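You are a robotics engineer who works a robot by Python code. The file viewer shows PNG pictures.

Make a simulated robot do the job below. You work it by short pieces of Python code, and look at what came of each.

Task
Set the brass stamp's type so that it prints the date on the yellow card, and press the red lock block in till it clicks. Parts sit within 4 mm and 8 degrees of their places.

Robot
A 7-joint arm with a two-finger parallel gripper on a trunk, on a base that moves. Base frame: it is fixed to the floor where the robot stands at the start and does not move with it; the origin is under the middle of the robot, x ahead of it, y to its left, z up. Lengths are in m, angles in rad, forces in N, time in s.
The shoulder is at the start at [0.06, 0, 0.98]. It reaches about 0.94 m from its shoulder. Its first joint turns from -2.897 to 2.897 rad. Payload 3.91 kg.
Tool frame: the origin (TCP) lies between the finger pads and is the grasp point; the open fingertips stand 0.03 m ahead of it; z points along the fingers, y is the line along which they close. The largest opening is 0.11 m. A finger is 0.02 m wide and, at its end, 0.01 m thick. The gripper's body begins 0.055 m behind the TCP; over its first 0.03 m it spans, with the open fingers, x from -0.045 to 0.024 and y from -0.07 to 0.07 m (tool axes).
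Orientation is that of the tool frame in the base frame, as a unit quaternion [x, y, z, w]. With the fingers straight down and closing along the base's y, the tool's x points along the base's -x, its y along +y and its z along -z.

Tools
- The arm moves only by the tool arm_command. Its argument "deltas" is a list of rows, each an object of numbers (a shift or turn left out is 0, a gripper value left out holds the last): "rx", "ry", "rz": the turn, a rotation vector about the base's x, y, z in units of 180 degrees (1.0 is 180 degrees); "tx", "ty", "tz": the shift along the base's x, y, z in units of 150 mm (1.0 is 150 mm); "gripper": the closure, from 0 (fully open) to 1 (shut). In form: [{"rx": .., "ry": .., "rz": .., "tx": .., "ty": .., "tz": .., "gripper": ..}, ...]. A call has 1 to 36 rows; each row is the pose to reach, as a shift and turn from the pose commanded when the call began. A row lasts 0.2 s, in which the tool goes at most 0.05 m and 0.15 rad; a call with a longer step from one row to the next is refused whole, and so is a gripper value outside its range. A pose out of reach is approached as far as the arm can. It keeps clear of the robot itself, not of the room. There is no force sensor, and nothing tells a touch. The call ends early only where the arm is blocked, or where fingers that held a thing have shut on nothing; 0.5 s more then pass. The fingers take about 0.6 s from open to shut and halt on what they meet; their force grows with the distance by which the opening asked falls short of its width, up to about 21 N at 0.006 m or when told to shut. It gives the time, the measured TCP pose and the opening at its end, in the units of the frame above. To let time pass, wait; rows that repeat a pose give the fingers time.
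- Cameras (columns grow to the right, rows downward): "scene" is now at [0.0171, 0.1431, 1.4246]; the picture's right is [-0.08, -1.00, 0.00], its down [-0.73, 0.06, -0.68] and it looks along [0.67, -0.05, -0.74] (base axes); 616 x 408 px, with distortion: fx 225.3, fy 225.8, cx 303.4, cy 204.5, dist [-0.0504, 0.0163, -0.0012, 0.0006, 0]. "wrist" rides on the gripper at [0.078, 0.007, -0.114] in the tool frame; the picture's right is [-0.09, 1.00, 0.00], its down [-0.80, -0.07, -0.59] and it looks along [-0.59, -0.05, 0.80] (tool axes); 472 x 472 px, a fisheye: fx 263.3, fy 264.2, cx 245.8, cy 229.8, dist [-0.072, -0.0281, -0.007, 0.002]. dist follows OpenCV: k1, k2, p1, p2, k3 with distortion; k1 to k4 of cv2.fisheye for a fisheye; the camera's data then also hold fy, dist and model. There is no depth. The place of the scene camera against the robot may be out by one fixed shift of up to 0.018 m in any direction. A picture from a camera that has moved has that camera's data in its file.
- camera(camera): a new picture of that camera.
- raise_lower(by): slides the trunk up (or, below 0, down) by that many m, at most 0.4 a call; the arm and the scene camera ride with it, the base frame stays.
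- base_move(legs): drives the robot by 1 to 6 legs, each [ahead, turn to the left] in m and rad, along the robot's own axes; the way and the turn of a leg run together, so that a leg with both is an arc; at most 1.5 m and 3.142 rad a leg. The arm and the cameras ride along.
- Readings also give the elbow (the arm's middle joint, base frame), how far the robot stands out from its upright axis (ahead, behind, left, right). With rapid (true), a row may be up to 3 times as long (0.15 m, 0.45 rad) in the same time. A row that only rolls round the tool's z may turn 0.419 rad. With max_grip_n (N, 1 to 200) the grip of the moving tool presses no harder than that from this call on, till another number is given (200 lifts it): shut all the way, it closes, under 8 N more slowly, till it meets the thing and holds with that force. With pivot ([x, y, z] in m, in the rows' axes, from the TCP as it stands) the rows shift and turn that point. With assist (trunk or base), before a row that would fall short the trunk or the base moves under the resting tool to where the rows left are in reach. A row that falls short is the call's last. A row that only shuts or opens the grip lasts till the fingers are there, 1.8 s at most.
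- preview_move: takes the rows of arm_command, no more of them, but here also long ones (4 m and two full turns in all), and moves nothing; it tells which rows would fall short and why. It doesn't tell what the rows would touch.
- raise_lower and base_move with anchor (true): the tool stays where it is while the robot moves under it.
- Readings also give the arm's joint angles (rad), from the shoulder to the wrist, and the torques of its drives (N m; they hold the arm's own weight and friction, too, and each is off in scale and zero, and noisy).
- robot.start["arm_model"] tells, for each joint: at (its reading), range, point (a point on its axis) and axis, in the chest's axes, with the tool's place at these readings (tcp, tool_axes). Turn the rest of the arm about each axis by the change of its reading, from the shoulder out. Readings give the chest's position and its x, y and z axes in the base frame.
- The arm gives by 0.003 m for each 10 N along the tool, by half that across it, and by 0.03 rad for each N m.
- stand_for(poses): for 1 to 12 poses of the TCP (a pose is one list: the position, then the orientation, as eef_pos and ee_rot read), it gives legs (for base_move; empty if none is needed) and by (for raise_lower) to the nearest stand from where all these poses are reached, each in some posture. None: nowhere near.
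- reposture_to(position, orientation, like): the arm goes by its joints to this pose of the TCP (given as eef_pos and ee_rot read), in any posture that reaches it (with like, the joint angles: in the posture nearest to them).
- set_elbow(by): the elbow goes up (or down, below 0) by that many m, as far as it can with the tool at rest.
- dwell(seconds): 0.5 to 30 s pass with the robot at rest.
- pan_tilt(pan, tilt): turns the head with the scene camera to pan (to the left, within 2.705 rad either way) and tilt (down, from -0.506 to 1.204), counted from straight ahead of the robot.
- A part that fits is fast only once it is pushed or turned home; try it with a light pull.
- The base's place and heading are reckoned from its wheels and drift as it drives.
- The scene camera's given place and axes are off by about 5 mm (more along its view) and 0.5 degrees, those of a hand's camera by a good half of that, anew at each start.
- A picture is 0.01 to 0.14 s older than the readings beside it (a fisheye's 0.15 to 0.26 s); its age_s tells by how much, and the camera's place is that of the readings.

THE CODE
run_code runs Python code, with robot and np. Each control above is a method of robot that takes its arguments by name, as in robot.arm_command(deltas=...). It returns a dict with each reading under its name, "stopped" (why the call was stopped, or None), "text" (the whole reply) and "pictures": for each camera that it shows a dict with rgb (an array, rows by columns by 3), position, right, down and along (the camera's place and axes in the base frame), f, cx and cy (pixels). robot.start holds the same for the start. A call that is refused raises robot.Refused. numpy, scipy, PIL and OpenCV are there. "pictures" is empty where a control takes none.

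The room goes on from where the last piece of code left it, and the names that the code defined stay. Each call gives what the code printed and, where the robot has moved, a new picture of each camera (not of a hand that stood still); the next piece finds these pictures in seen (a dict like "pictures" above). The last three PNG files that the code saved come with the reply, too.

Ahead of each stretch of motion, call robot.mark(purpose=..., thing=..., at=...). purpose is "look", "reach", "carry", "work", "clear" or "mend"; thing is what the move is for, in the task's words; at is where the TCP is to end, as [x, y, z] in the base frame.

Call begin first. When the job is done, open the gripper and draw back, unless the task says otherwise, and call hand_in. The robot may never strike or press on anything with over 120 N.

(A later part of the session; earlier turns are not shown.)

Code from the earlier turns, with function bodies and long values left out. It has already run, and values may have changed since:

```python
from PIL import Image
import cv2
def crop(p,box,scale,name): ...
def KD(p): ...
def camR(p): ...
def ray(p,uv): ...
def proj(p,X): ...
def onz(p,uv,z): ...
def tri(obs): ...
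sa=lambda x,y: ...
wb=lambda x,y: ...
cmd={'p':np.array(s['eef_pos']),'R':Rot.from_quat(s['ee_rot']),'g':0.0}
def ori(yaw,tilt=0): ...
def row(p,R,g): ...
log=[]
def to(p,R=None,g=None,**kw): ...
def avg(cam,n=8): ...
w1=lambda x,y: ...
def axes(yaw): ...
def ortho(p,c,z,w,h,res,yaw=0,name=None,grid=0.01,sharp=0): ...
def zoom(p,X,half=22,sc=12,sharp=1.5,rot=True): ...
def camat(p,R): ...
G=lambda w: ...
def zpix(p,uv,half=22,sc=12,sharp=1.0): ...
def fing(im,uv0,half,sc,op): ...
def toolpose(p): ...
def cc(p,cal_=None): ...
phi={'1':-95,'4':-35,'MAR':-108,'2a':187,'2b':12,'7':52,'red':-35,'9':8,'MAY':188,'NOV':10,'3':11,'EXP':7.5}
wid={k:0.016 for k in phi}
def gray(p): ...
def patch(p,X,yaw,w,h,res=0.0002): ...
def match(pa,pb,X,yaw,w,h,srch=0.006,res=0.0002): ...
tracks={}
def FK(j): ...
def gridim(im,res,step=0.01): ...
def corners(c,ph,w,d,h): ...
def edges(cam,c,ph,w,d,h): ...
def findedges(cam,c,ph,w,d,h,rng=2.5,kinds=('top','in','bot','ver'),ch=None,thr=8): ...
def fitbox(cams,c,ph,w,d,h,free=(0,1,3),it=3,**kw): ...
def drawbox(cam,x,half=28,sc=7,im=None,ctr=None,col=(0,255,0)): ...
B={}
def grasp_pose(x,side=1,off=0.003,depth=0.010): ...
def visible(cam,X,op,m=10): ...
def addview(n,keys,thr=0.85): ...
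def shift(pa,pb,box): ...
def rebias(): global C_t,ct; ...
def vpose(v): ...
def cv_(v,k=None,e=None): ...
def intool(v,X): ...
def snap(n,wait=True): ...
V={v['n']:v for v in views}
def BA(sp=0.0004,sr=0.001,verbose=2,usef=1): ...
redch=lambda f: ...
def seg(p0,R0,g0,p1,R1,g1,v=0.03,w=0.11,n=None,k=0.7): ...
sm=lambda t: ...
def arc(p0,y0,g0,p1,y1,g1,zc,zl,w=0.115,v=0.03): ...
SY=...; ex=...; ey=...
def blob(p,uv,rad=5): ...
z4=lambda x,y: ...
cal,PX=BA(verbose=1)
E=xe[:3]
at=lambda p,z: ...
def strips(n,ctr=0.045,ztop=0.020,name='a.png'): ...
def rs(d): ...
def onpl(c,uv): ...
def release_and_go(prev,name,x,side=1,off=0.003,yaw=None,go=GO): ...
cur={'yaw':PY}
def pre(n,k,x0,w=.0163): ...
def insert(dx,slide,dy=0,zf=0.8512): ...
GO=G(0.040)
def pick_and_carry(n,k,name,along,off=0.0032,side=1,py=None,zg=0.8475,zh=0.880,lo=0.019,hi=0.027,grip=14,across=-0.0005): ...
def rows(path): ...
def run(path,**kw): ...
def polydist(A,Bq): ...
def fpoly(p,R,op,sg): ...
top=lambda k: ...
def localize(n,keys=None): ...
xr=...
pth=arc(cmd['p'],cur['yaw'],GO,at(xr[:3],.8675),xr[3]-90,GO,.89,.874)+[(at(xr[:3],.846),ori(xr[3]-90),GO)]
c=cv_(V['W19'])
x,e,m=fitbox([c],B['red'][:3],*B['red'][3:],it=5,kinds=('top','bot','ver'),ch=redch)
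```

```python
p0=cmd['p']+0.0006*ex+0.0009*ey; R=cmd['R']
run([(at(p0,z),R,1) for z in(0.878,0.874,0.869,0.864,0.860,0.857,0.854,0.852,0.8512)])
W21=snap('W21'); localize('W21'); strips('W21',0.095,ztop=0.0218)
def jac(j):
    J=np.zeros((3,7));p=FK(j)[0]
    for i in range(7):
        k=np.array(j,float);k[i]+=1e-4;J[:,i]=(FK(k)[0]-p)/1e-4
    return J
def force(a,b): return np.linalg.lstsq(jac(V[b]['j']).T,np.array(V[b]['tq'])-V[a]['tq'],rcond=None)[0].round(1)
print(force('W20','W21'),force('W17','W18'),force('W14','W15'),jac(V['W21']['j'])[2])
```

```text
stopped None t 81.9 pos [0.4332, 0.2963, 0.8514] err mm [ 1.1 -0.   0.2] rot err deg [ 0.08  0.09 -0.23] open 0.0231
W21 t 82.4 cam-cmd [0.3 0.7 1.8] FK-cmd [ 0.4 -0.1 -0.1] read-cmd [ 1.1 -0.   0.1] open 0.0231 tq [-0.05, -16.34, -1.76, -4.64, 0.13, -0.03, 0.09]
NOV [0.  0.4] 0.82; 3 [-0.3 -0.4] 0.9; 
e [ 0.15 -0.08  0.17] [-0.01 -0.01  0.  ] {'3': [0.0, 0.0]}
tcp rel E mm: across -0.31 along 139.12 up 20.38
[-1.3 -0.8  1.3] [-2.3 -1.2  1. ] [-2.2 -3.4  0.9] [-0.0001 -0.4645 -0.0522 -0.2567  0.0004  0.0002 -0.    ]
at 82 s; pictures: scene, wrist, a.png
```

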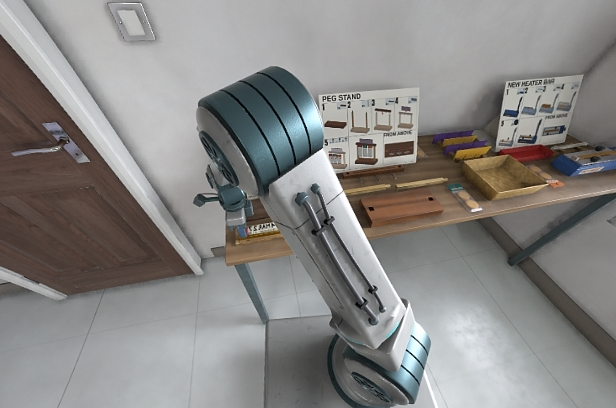

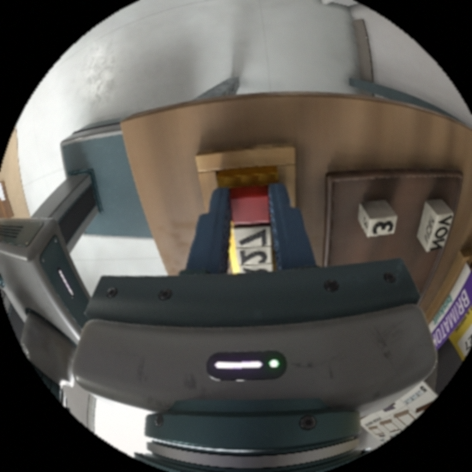

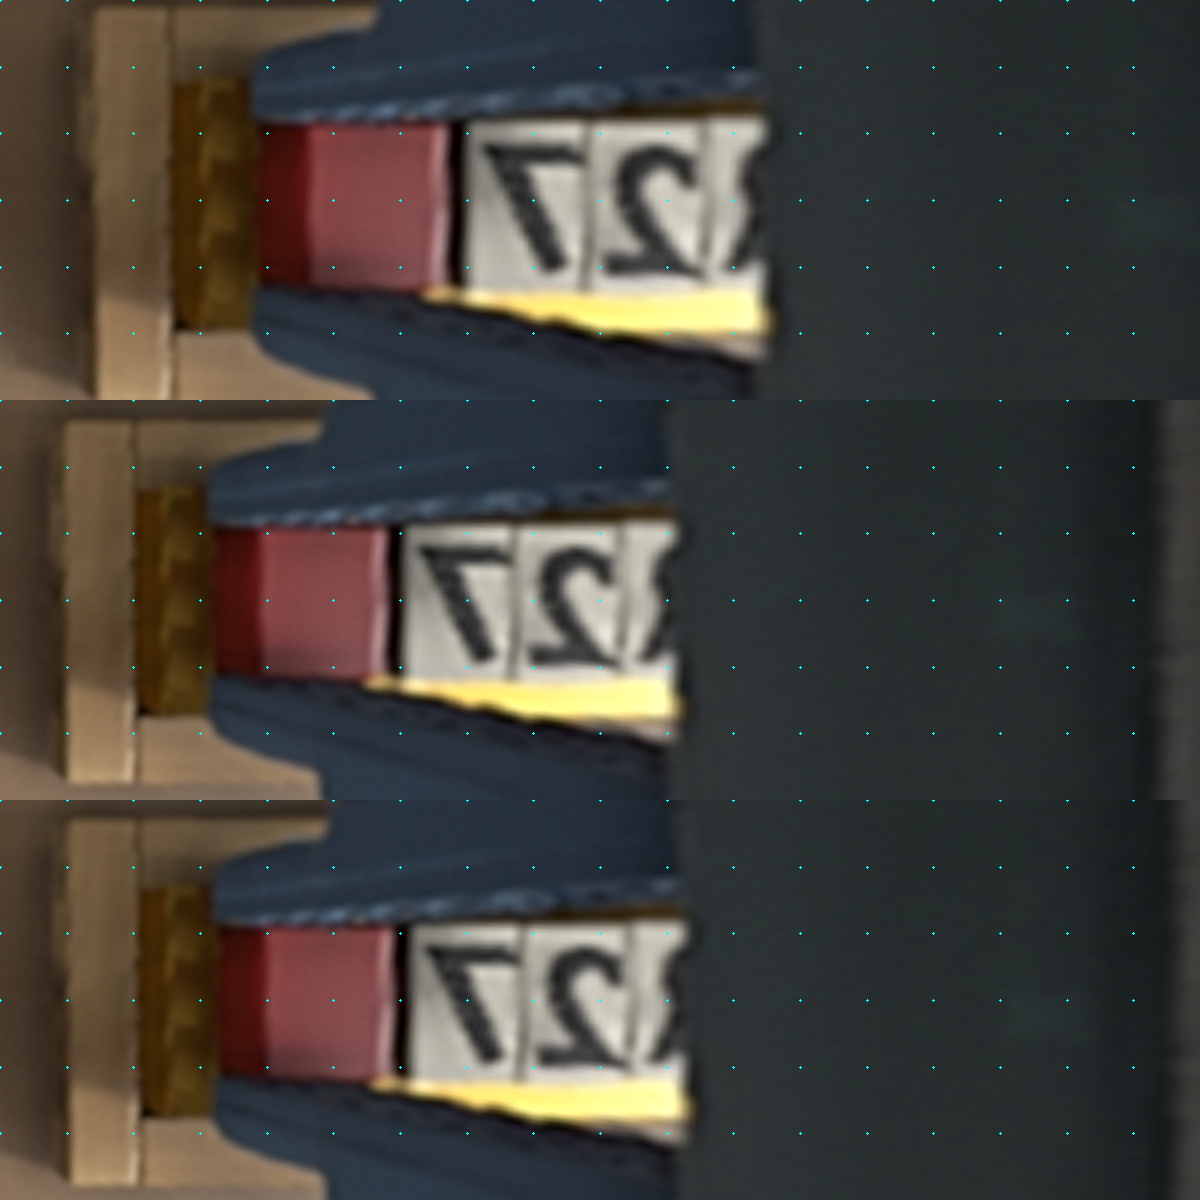

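```python
p0=cmd['p']-0.0005*ey
robot.mark(purpose="work",thing="red lock block",at=at(p0,.850).tolist())
run(to(at(p0,.8462),n=4))
W22=snap('W22'); localize('W22'); strips('W22',0.095,ztop=0.0218)
print('force',force('W21','W22'))
def prof(p,u0,u1,v0,v1,ch=None):
    f=p['f32']; g=f.mean(2) if ch is None else ch(f); return g[v0:v1,u0:u1].mean(1)
def flow(pa,pb,box):
    a=gray(pa).astype(np.float32);b=gray(pb).astype(np.float32); Wm=np.array([[1,0,box[0]],[0,1,box[1]]],np.float32)
    try: cc_,Wm=cv2.findTransformECC(a[box[1]:box[3],box[0]:box[2]].copy(),b,Wm,cv2.MOTION_TRANSLATION,(3,100,1e-6),None,1)
    except Exception as e: return None
    return (Wm[:,2]-box[:2]).round(2)
def cmpv(a,b):
    print(a,b,{k:flow(V[a]['pic'],V[b]['pic'],bx) for k,bx in dict(lock=(236,191,266,224),type=(242,230,268,262),cradle=(190,140,302,166),three=(352,194,402,242),nov=(412,194,456,255)).items()})
cmpv('W20','W21');cmpv('W21','W22')
```

```text
stopped None t 83.3 pos [0.4319, 0.2959, 0.8504] err mm [-0.3  0.1  4.2] rot err deg [ 0.08  0.09 -0.23] open 0.0231
W22 t 83.8 cam-cmd [-0.2  0.2  4.3] FK-cmd [1.2 0.7 3.3] read-cmd [-0.3  0.2  4.1] open 0.0231 tq [1.71, -12.32, -2.48, -2.94, -0.16, -0.36, -0.05]
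NOV [-1.1 -1.1] 0.84; 3 [-1.6 -2.1] 0.89; 
e [ 0.86 -0.49  1.04] [-0.06 -0.05  0.07] {'NOV': [0.0, -0.3], '3': [0.1, 0.4]}
tcp rel E mm: across -0.11 along 138.11 up 17.88
force [ 3.  -1.5 -8.9]
W20 W21 {'lock': array([-2.11, -0.59]), 'type': None, 'cradle': array([-24.34,  -4.32]), 'three': None, 'nov': None}
W21 W22 {'lock': array([-0.28, -0.02]), 'type': array([0.57, 0.59]), 'cradle': array([0.24, 0.02]), 'three': array([1.05, 0.47]), 'nov': array([0.88, 0.43])}
at 84 s; pictures: scene, wrist, a.png
```

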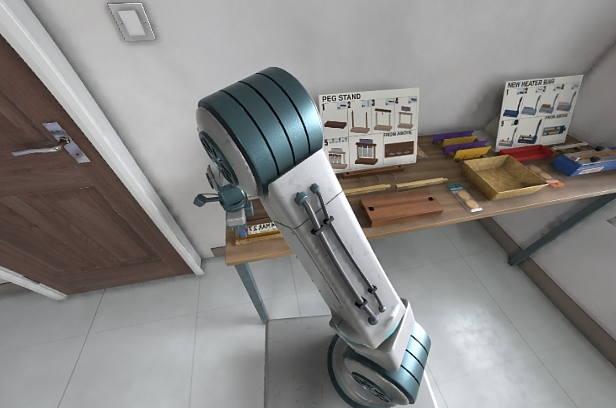

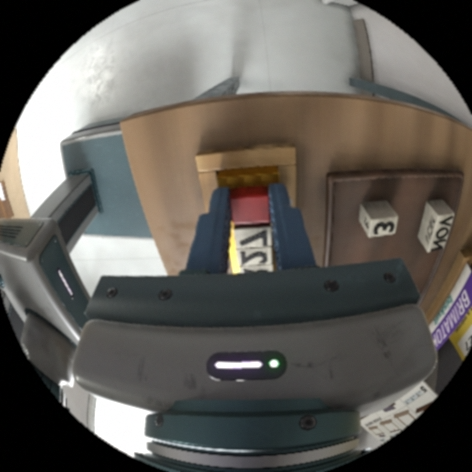

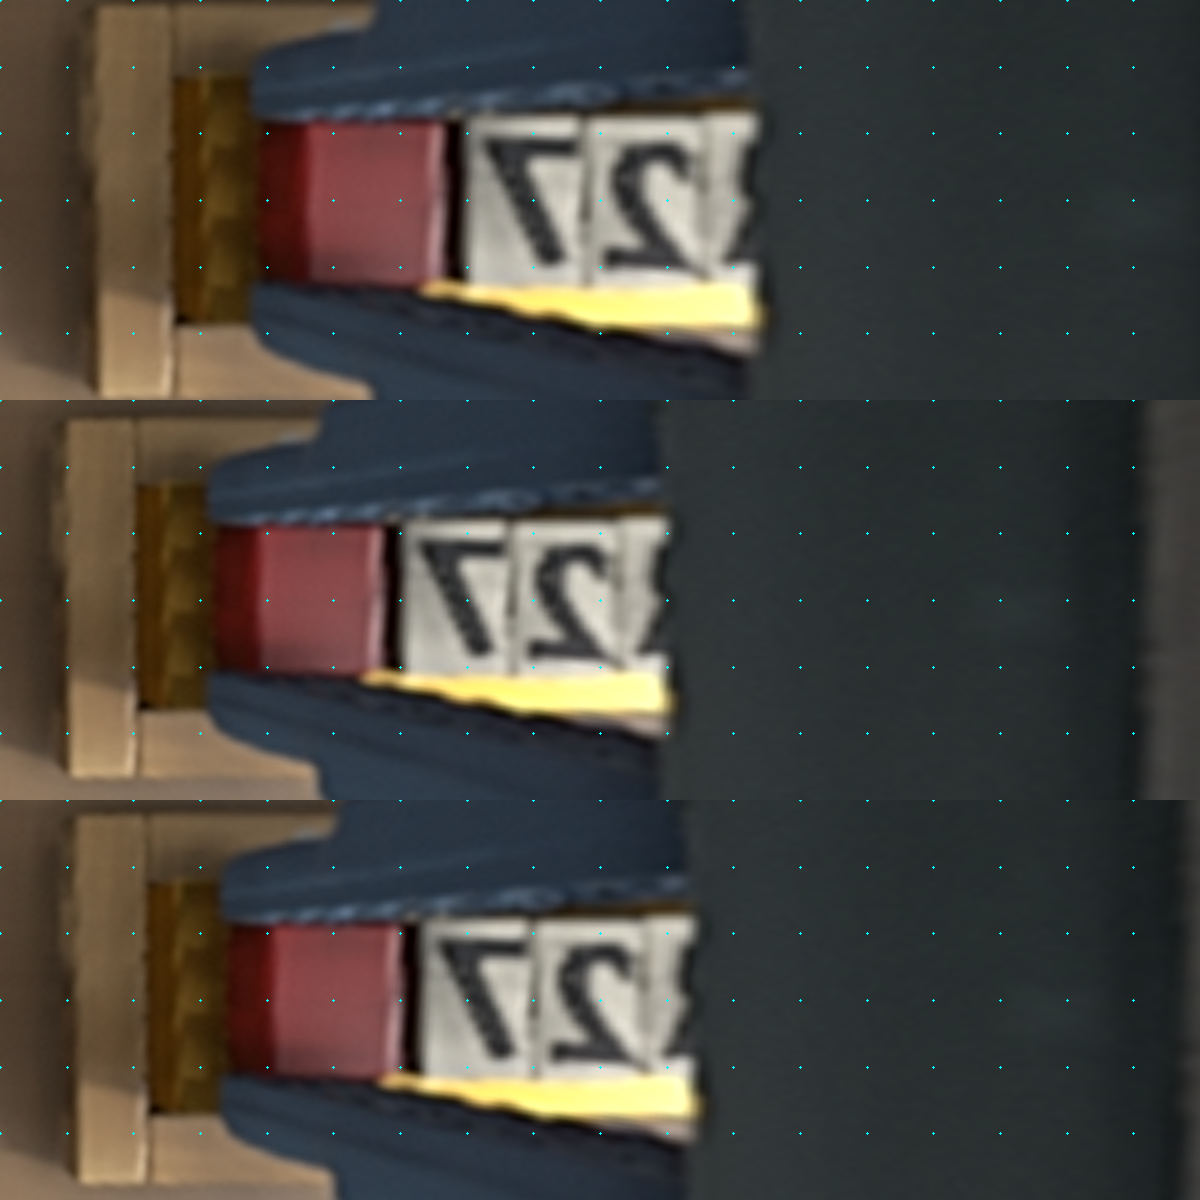

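```python
run(to(at(p0,.8420),n=3))
W23=snap('W23'); print('force',force('W21','W23')); cmpv('W22','W23')
Image.fromarray(np.hstack([zpix(V[n]['pic'],(250,205),(40,70),5) for n in('W21','W22','W23')])).save('a.png')
```

```text
stopped None t 84.6 pos [0.4319, 0.2959, 0.8503] err mm [-0.3  0.1  8.3] rot err deg [ 0.15  0.17 -0.23] open 0.0231
W23 t 85.1 cam-cmd [0.2 0.8 8.3] FK-cmd [0.1 0.4 7.5] read-cmd [-0.2  0.1  8.3] open 0.0231 tq [1.85, -8.3, -2.01, -1.03, -0.22, -0.69, 0.06]
force [  3.9  -1.  -17.9]
W22 W23 {'lock': array([0.17, 0.  ]), 'type': array([-0.07,  0.12]), 'cradle': array([0.02, 0.02]), 'three': array([-0.03,  0.07]), 'nov': array([-0.07,  0.06])}
at 85 s; pictures: scene, wrist, a.png
```

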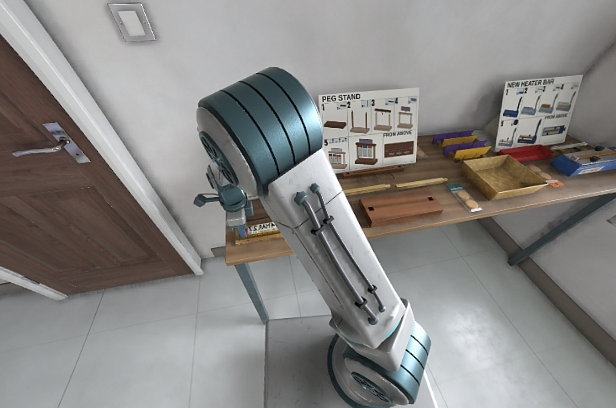

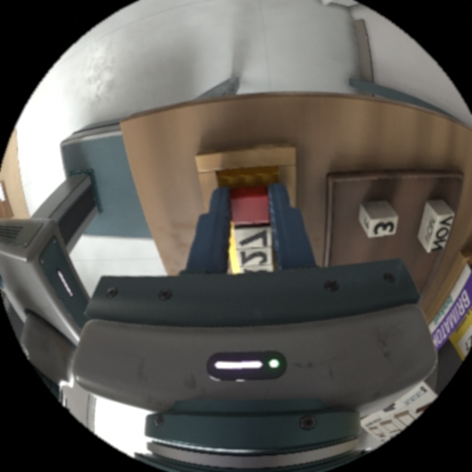

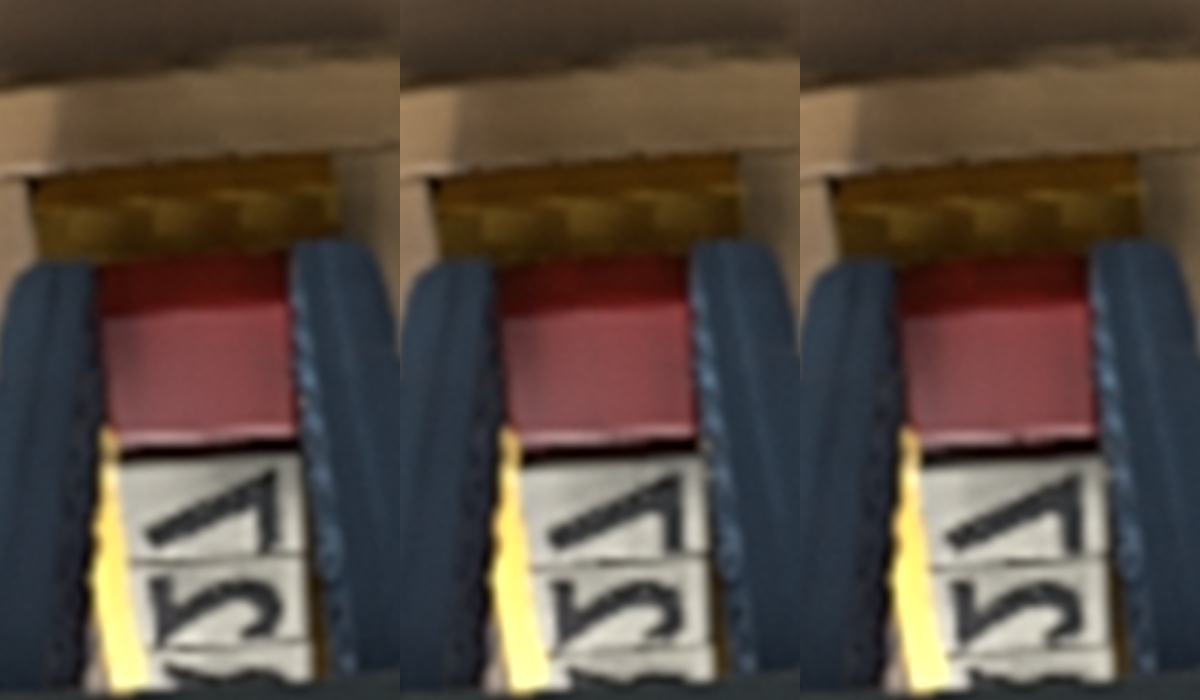

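```python
run(to(at(p0,.8528),n=5))
W24=snap('W24'); print('force',force('W21','W24')); cmpv('W23','W24'); cmpv('W21','W24')
Image.fromarray(np.hstack([zpix(V[n]['pic'],(250,205),(40,70),5) for n in('W21','W23','W24')])).save('a.png')
```

```text
stopped None t 86.4 pos [0.4321, 0.2958, 0.8509] err mm [-0.1 -0.  -1.9] rot err deg [ 0.31  0.18 -0.23] open 0.0231
W24 t 86.9 cam-cmd [-0.6  0.7 -2.4] FK-cmd [ 1.  -2.2 -0.9] read-cmd [ 0.9 -0.8 -1.8] open 0.0231 tq [1.01, -18.37, -2.58, -5.48, -0.21, 0.25, 0.04]
force [ 0.3 -2.   4.8]
W23 W24 {'lock': array([0.22, 0.01]), 'type': array([-0.01, -0.01]), 'cradle': array([-0.14, -0.82]), 'three': array([-0.49, -0.98]), 'nov': array([-0.3 , -0.89])}
W21 W24 {'lock': array([ 0.08, -0.  ]), 'type': array([0.47, 0.71]), 'cradle': array([ 0.1 , -0.77]), 'three': array([ 0.53, -0.46]), 'nov': array([ 0.52, -0.44])}
at 87 s; pictures: scene, wrist, a.png
```

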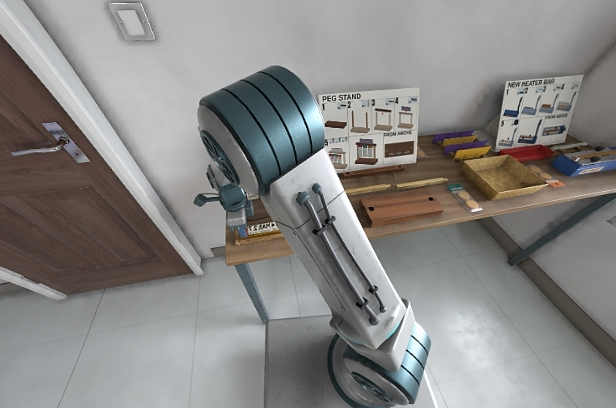

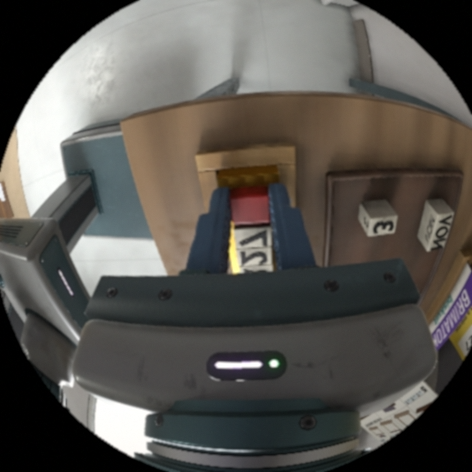

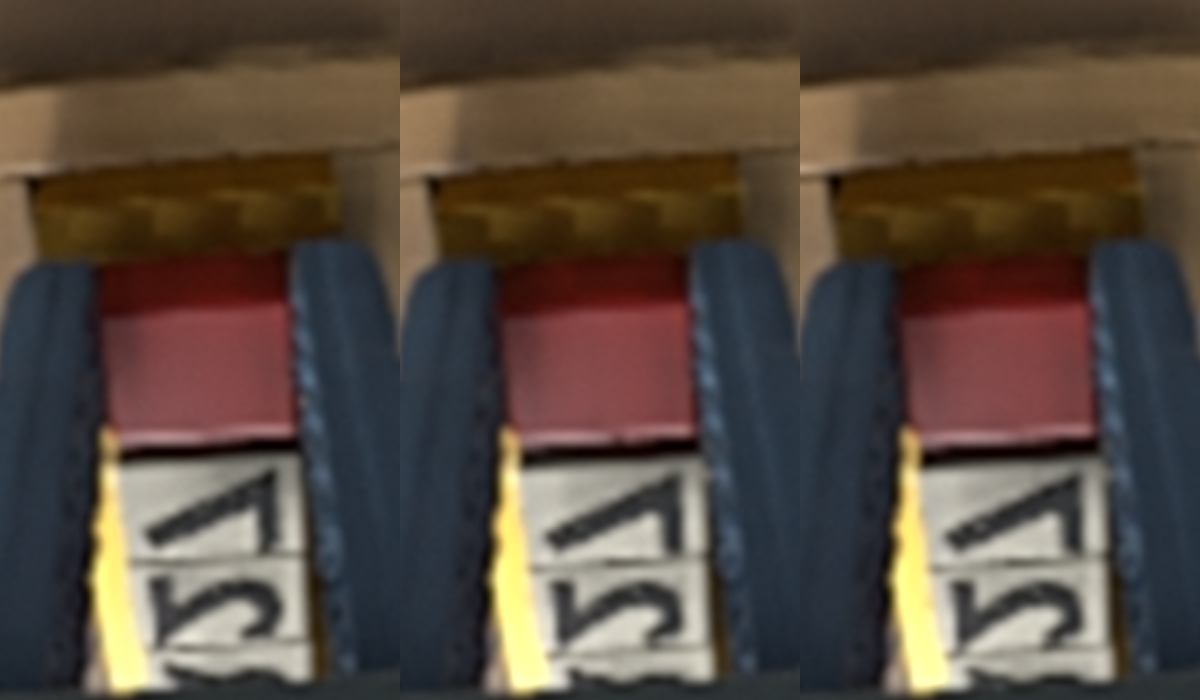

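```python
pf=at(E+0.105*ey,0.975)
robot.mark(purpose="clear",thing="red lock block",at=pf.tolist())
R=cmd['R']; ps=at(p0,.8503)
run(to(ps,n=2)+[(ps,R,1),(ps,R,G(0.042))])
run([(at(p0,.856),R,G(.042)),(at(p0,.870),R,G(.046))]+[(at(p0+(pf-p0)*a,z),R,G(w)) for a,z,w in[(.08,.892,.06),(.3,.918,.08),(.6,.944,.10),(.87,.965,.11),(1,.975,.11)]])
W25=snap('W25'); localize('W25'); c=cv_(V['W25'])
A=gridim(ortho(c,E+.065*ey,E[2],0.21,0.07,0.000175,SY,sharp=1.)[0],0.000175)
Image.fromarray(np.vstack([A,A[:,::-1]])).save('a.png')
Image.fromarray(zpix(avg('scene',4),(280,200),(70,55),8)).save('b.png')
```

```text
stopped None t 88.0 pos [0.4323, 0.2964, 0.8499] err mm [ 0.1  0.6 -0.4] rot err deg [ 0.08  0.09 -0.07] open 0.0419
stopped None t 89.8 pos [0.4382, 0.2606, 0.9752] err mm [ 1.  -2.   0.2] rot err deg [ 0.16  0.01 -0.07] open 0.1102
W25 t 90.3 cam-cmd [ 0.2 -0.4  0.2] FK-cmd [ 1.3 -3.1  1.1] read-cmd [ 1.2 -1.7 -0.3] open 0.1102 tq [0.3, -13.16, -1.77, -6.21, 0.09, 0.03, 0.1]
NOV [-0.6 -0.7] 0.91; 3 [-0.9 -1.1] 0.94; EXP [-0.9  0. ] 0.9; S1 [-0.9  0.1] 0.94; S4 [-0.8  0.3] 0.95; SM [-1.2 -0. ] 0.94; 
e [ 0.84 -0.4  -0.59] [ 0.02 -0.11 -0.09] {'NOV': [-0.0, 0.1], '3': [-0.0, 0.6], 'EXP': [0.1, 0.0], 'S1': [0.0, -0.1], 'S4': [-0.2, -0.3], 'SM': [0.1, -0.1]}
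at 90 s; pictures: scene, wrist, a.png, b.png
```

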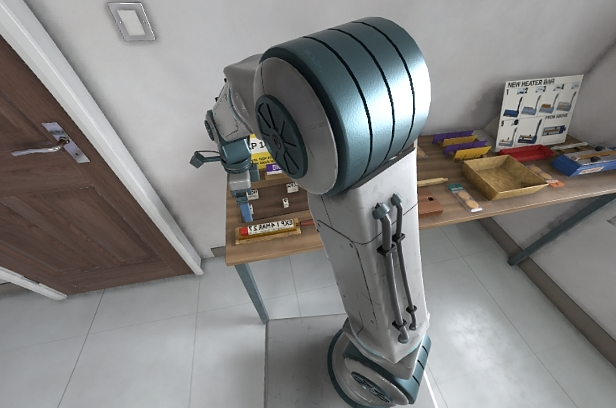

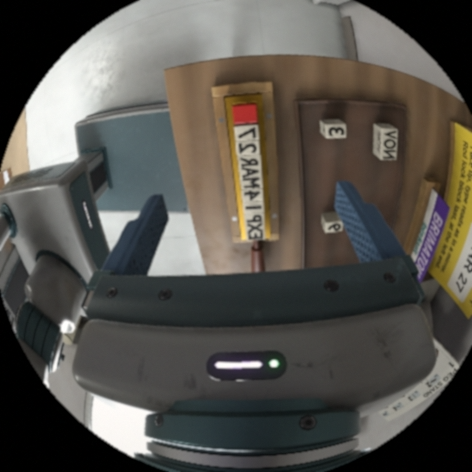

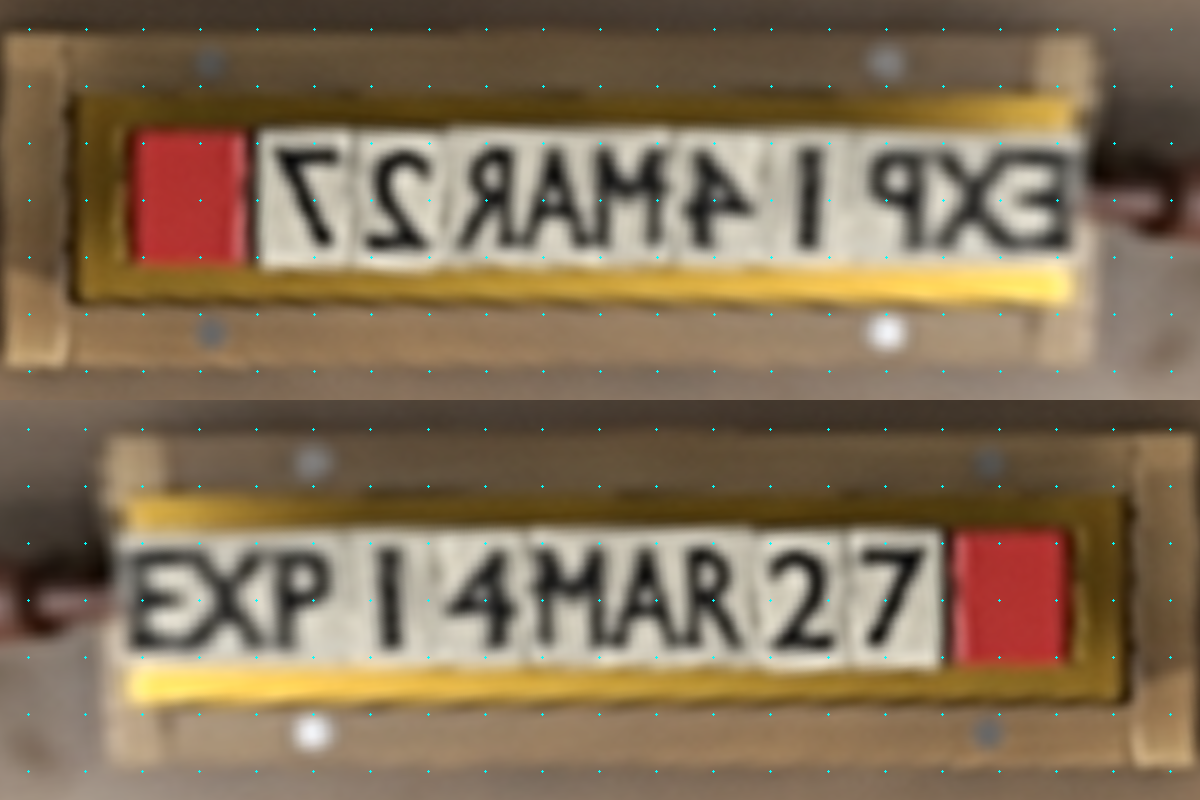

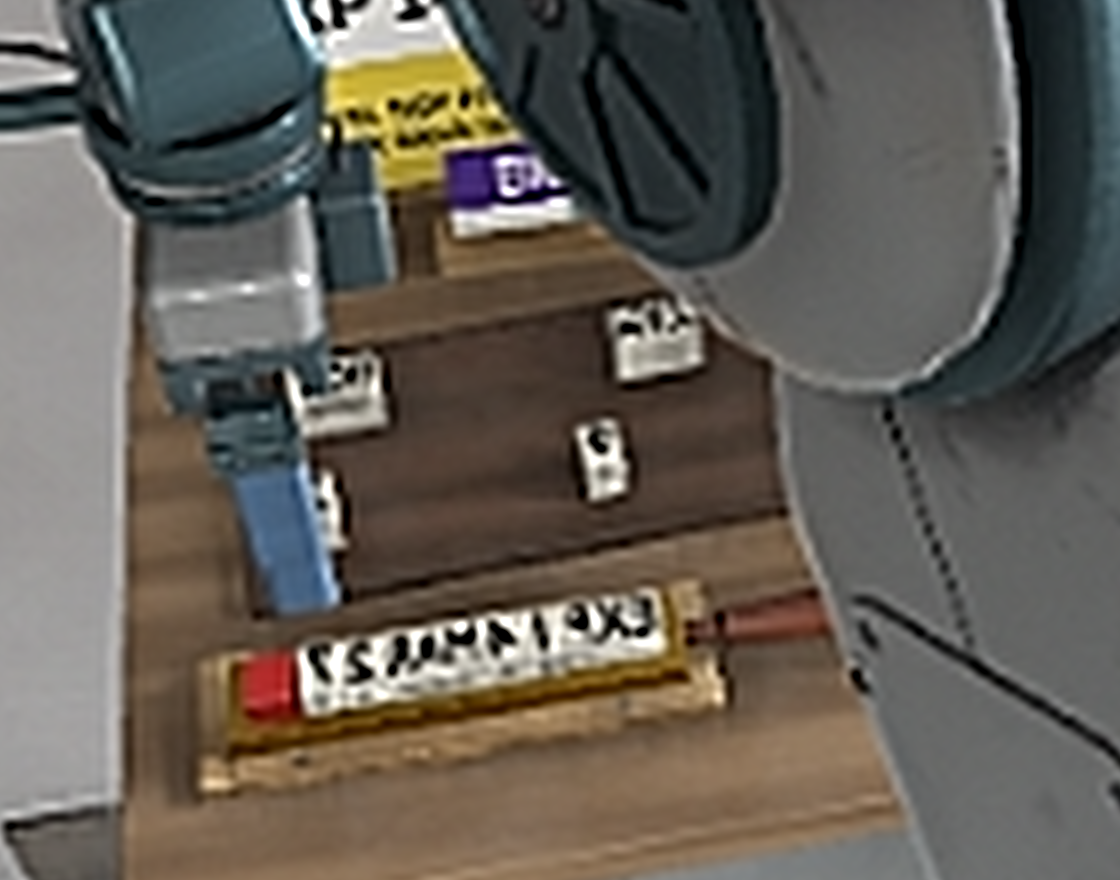

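Request:
hand_in()

```text
Handed in.
```

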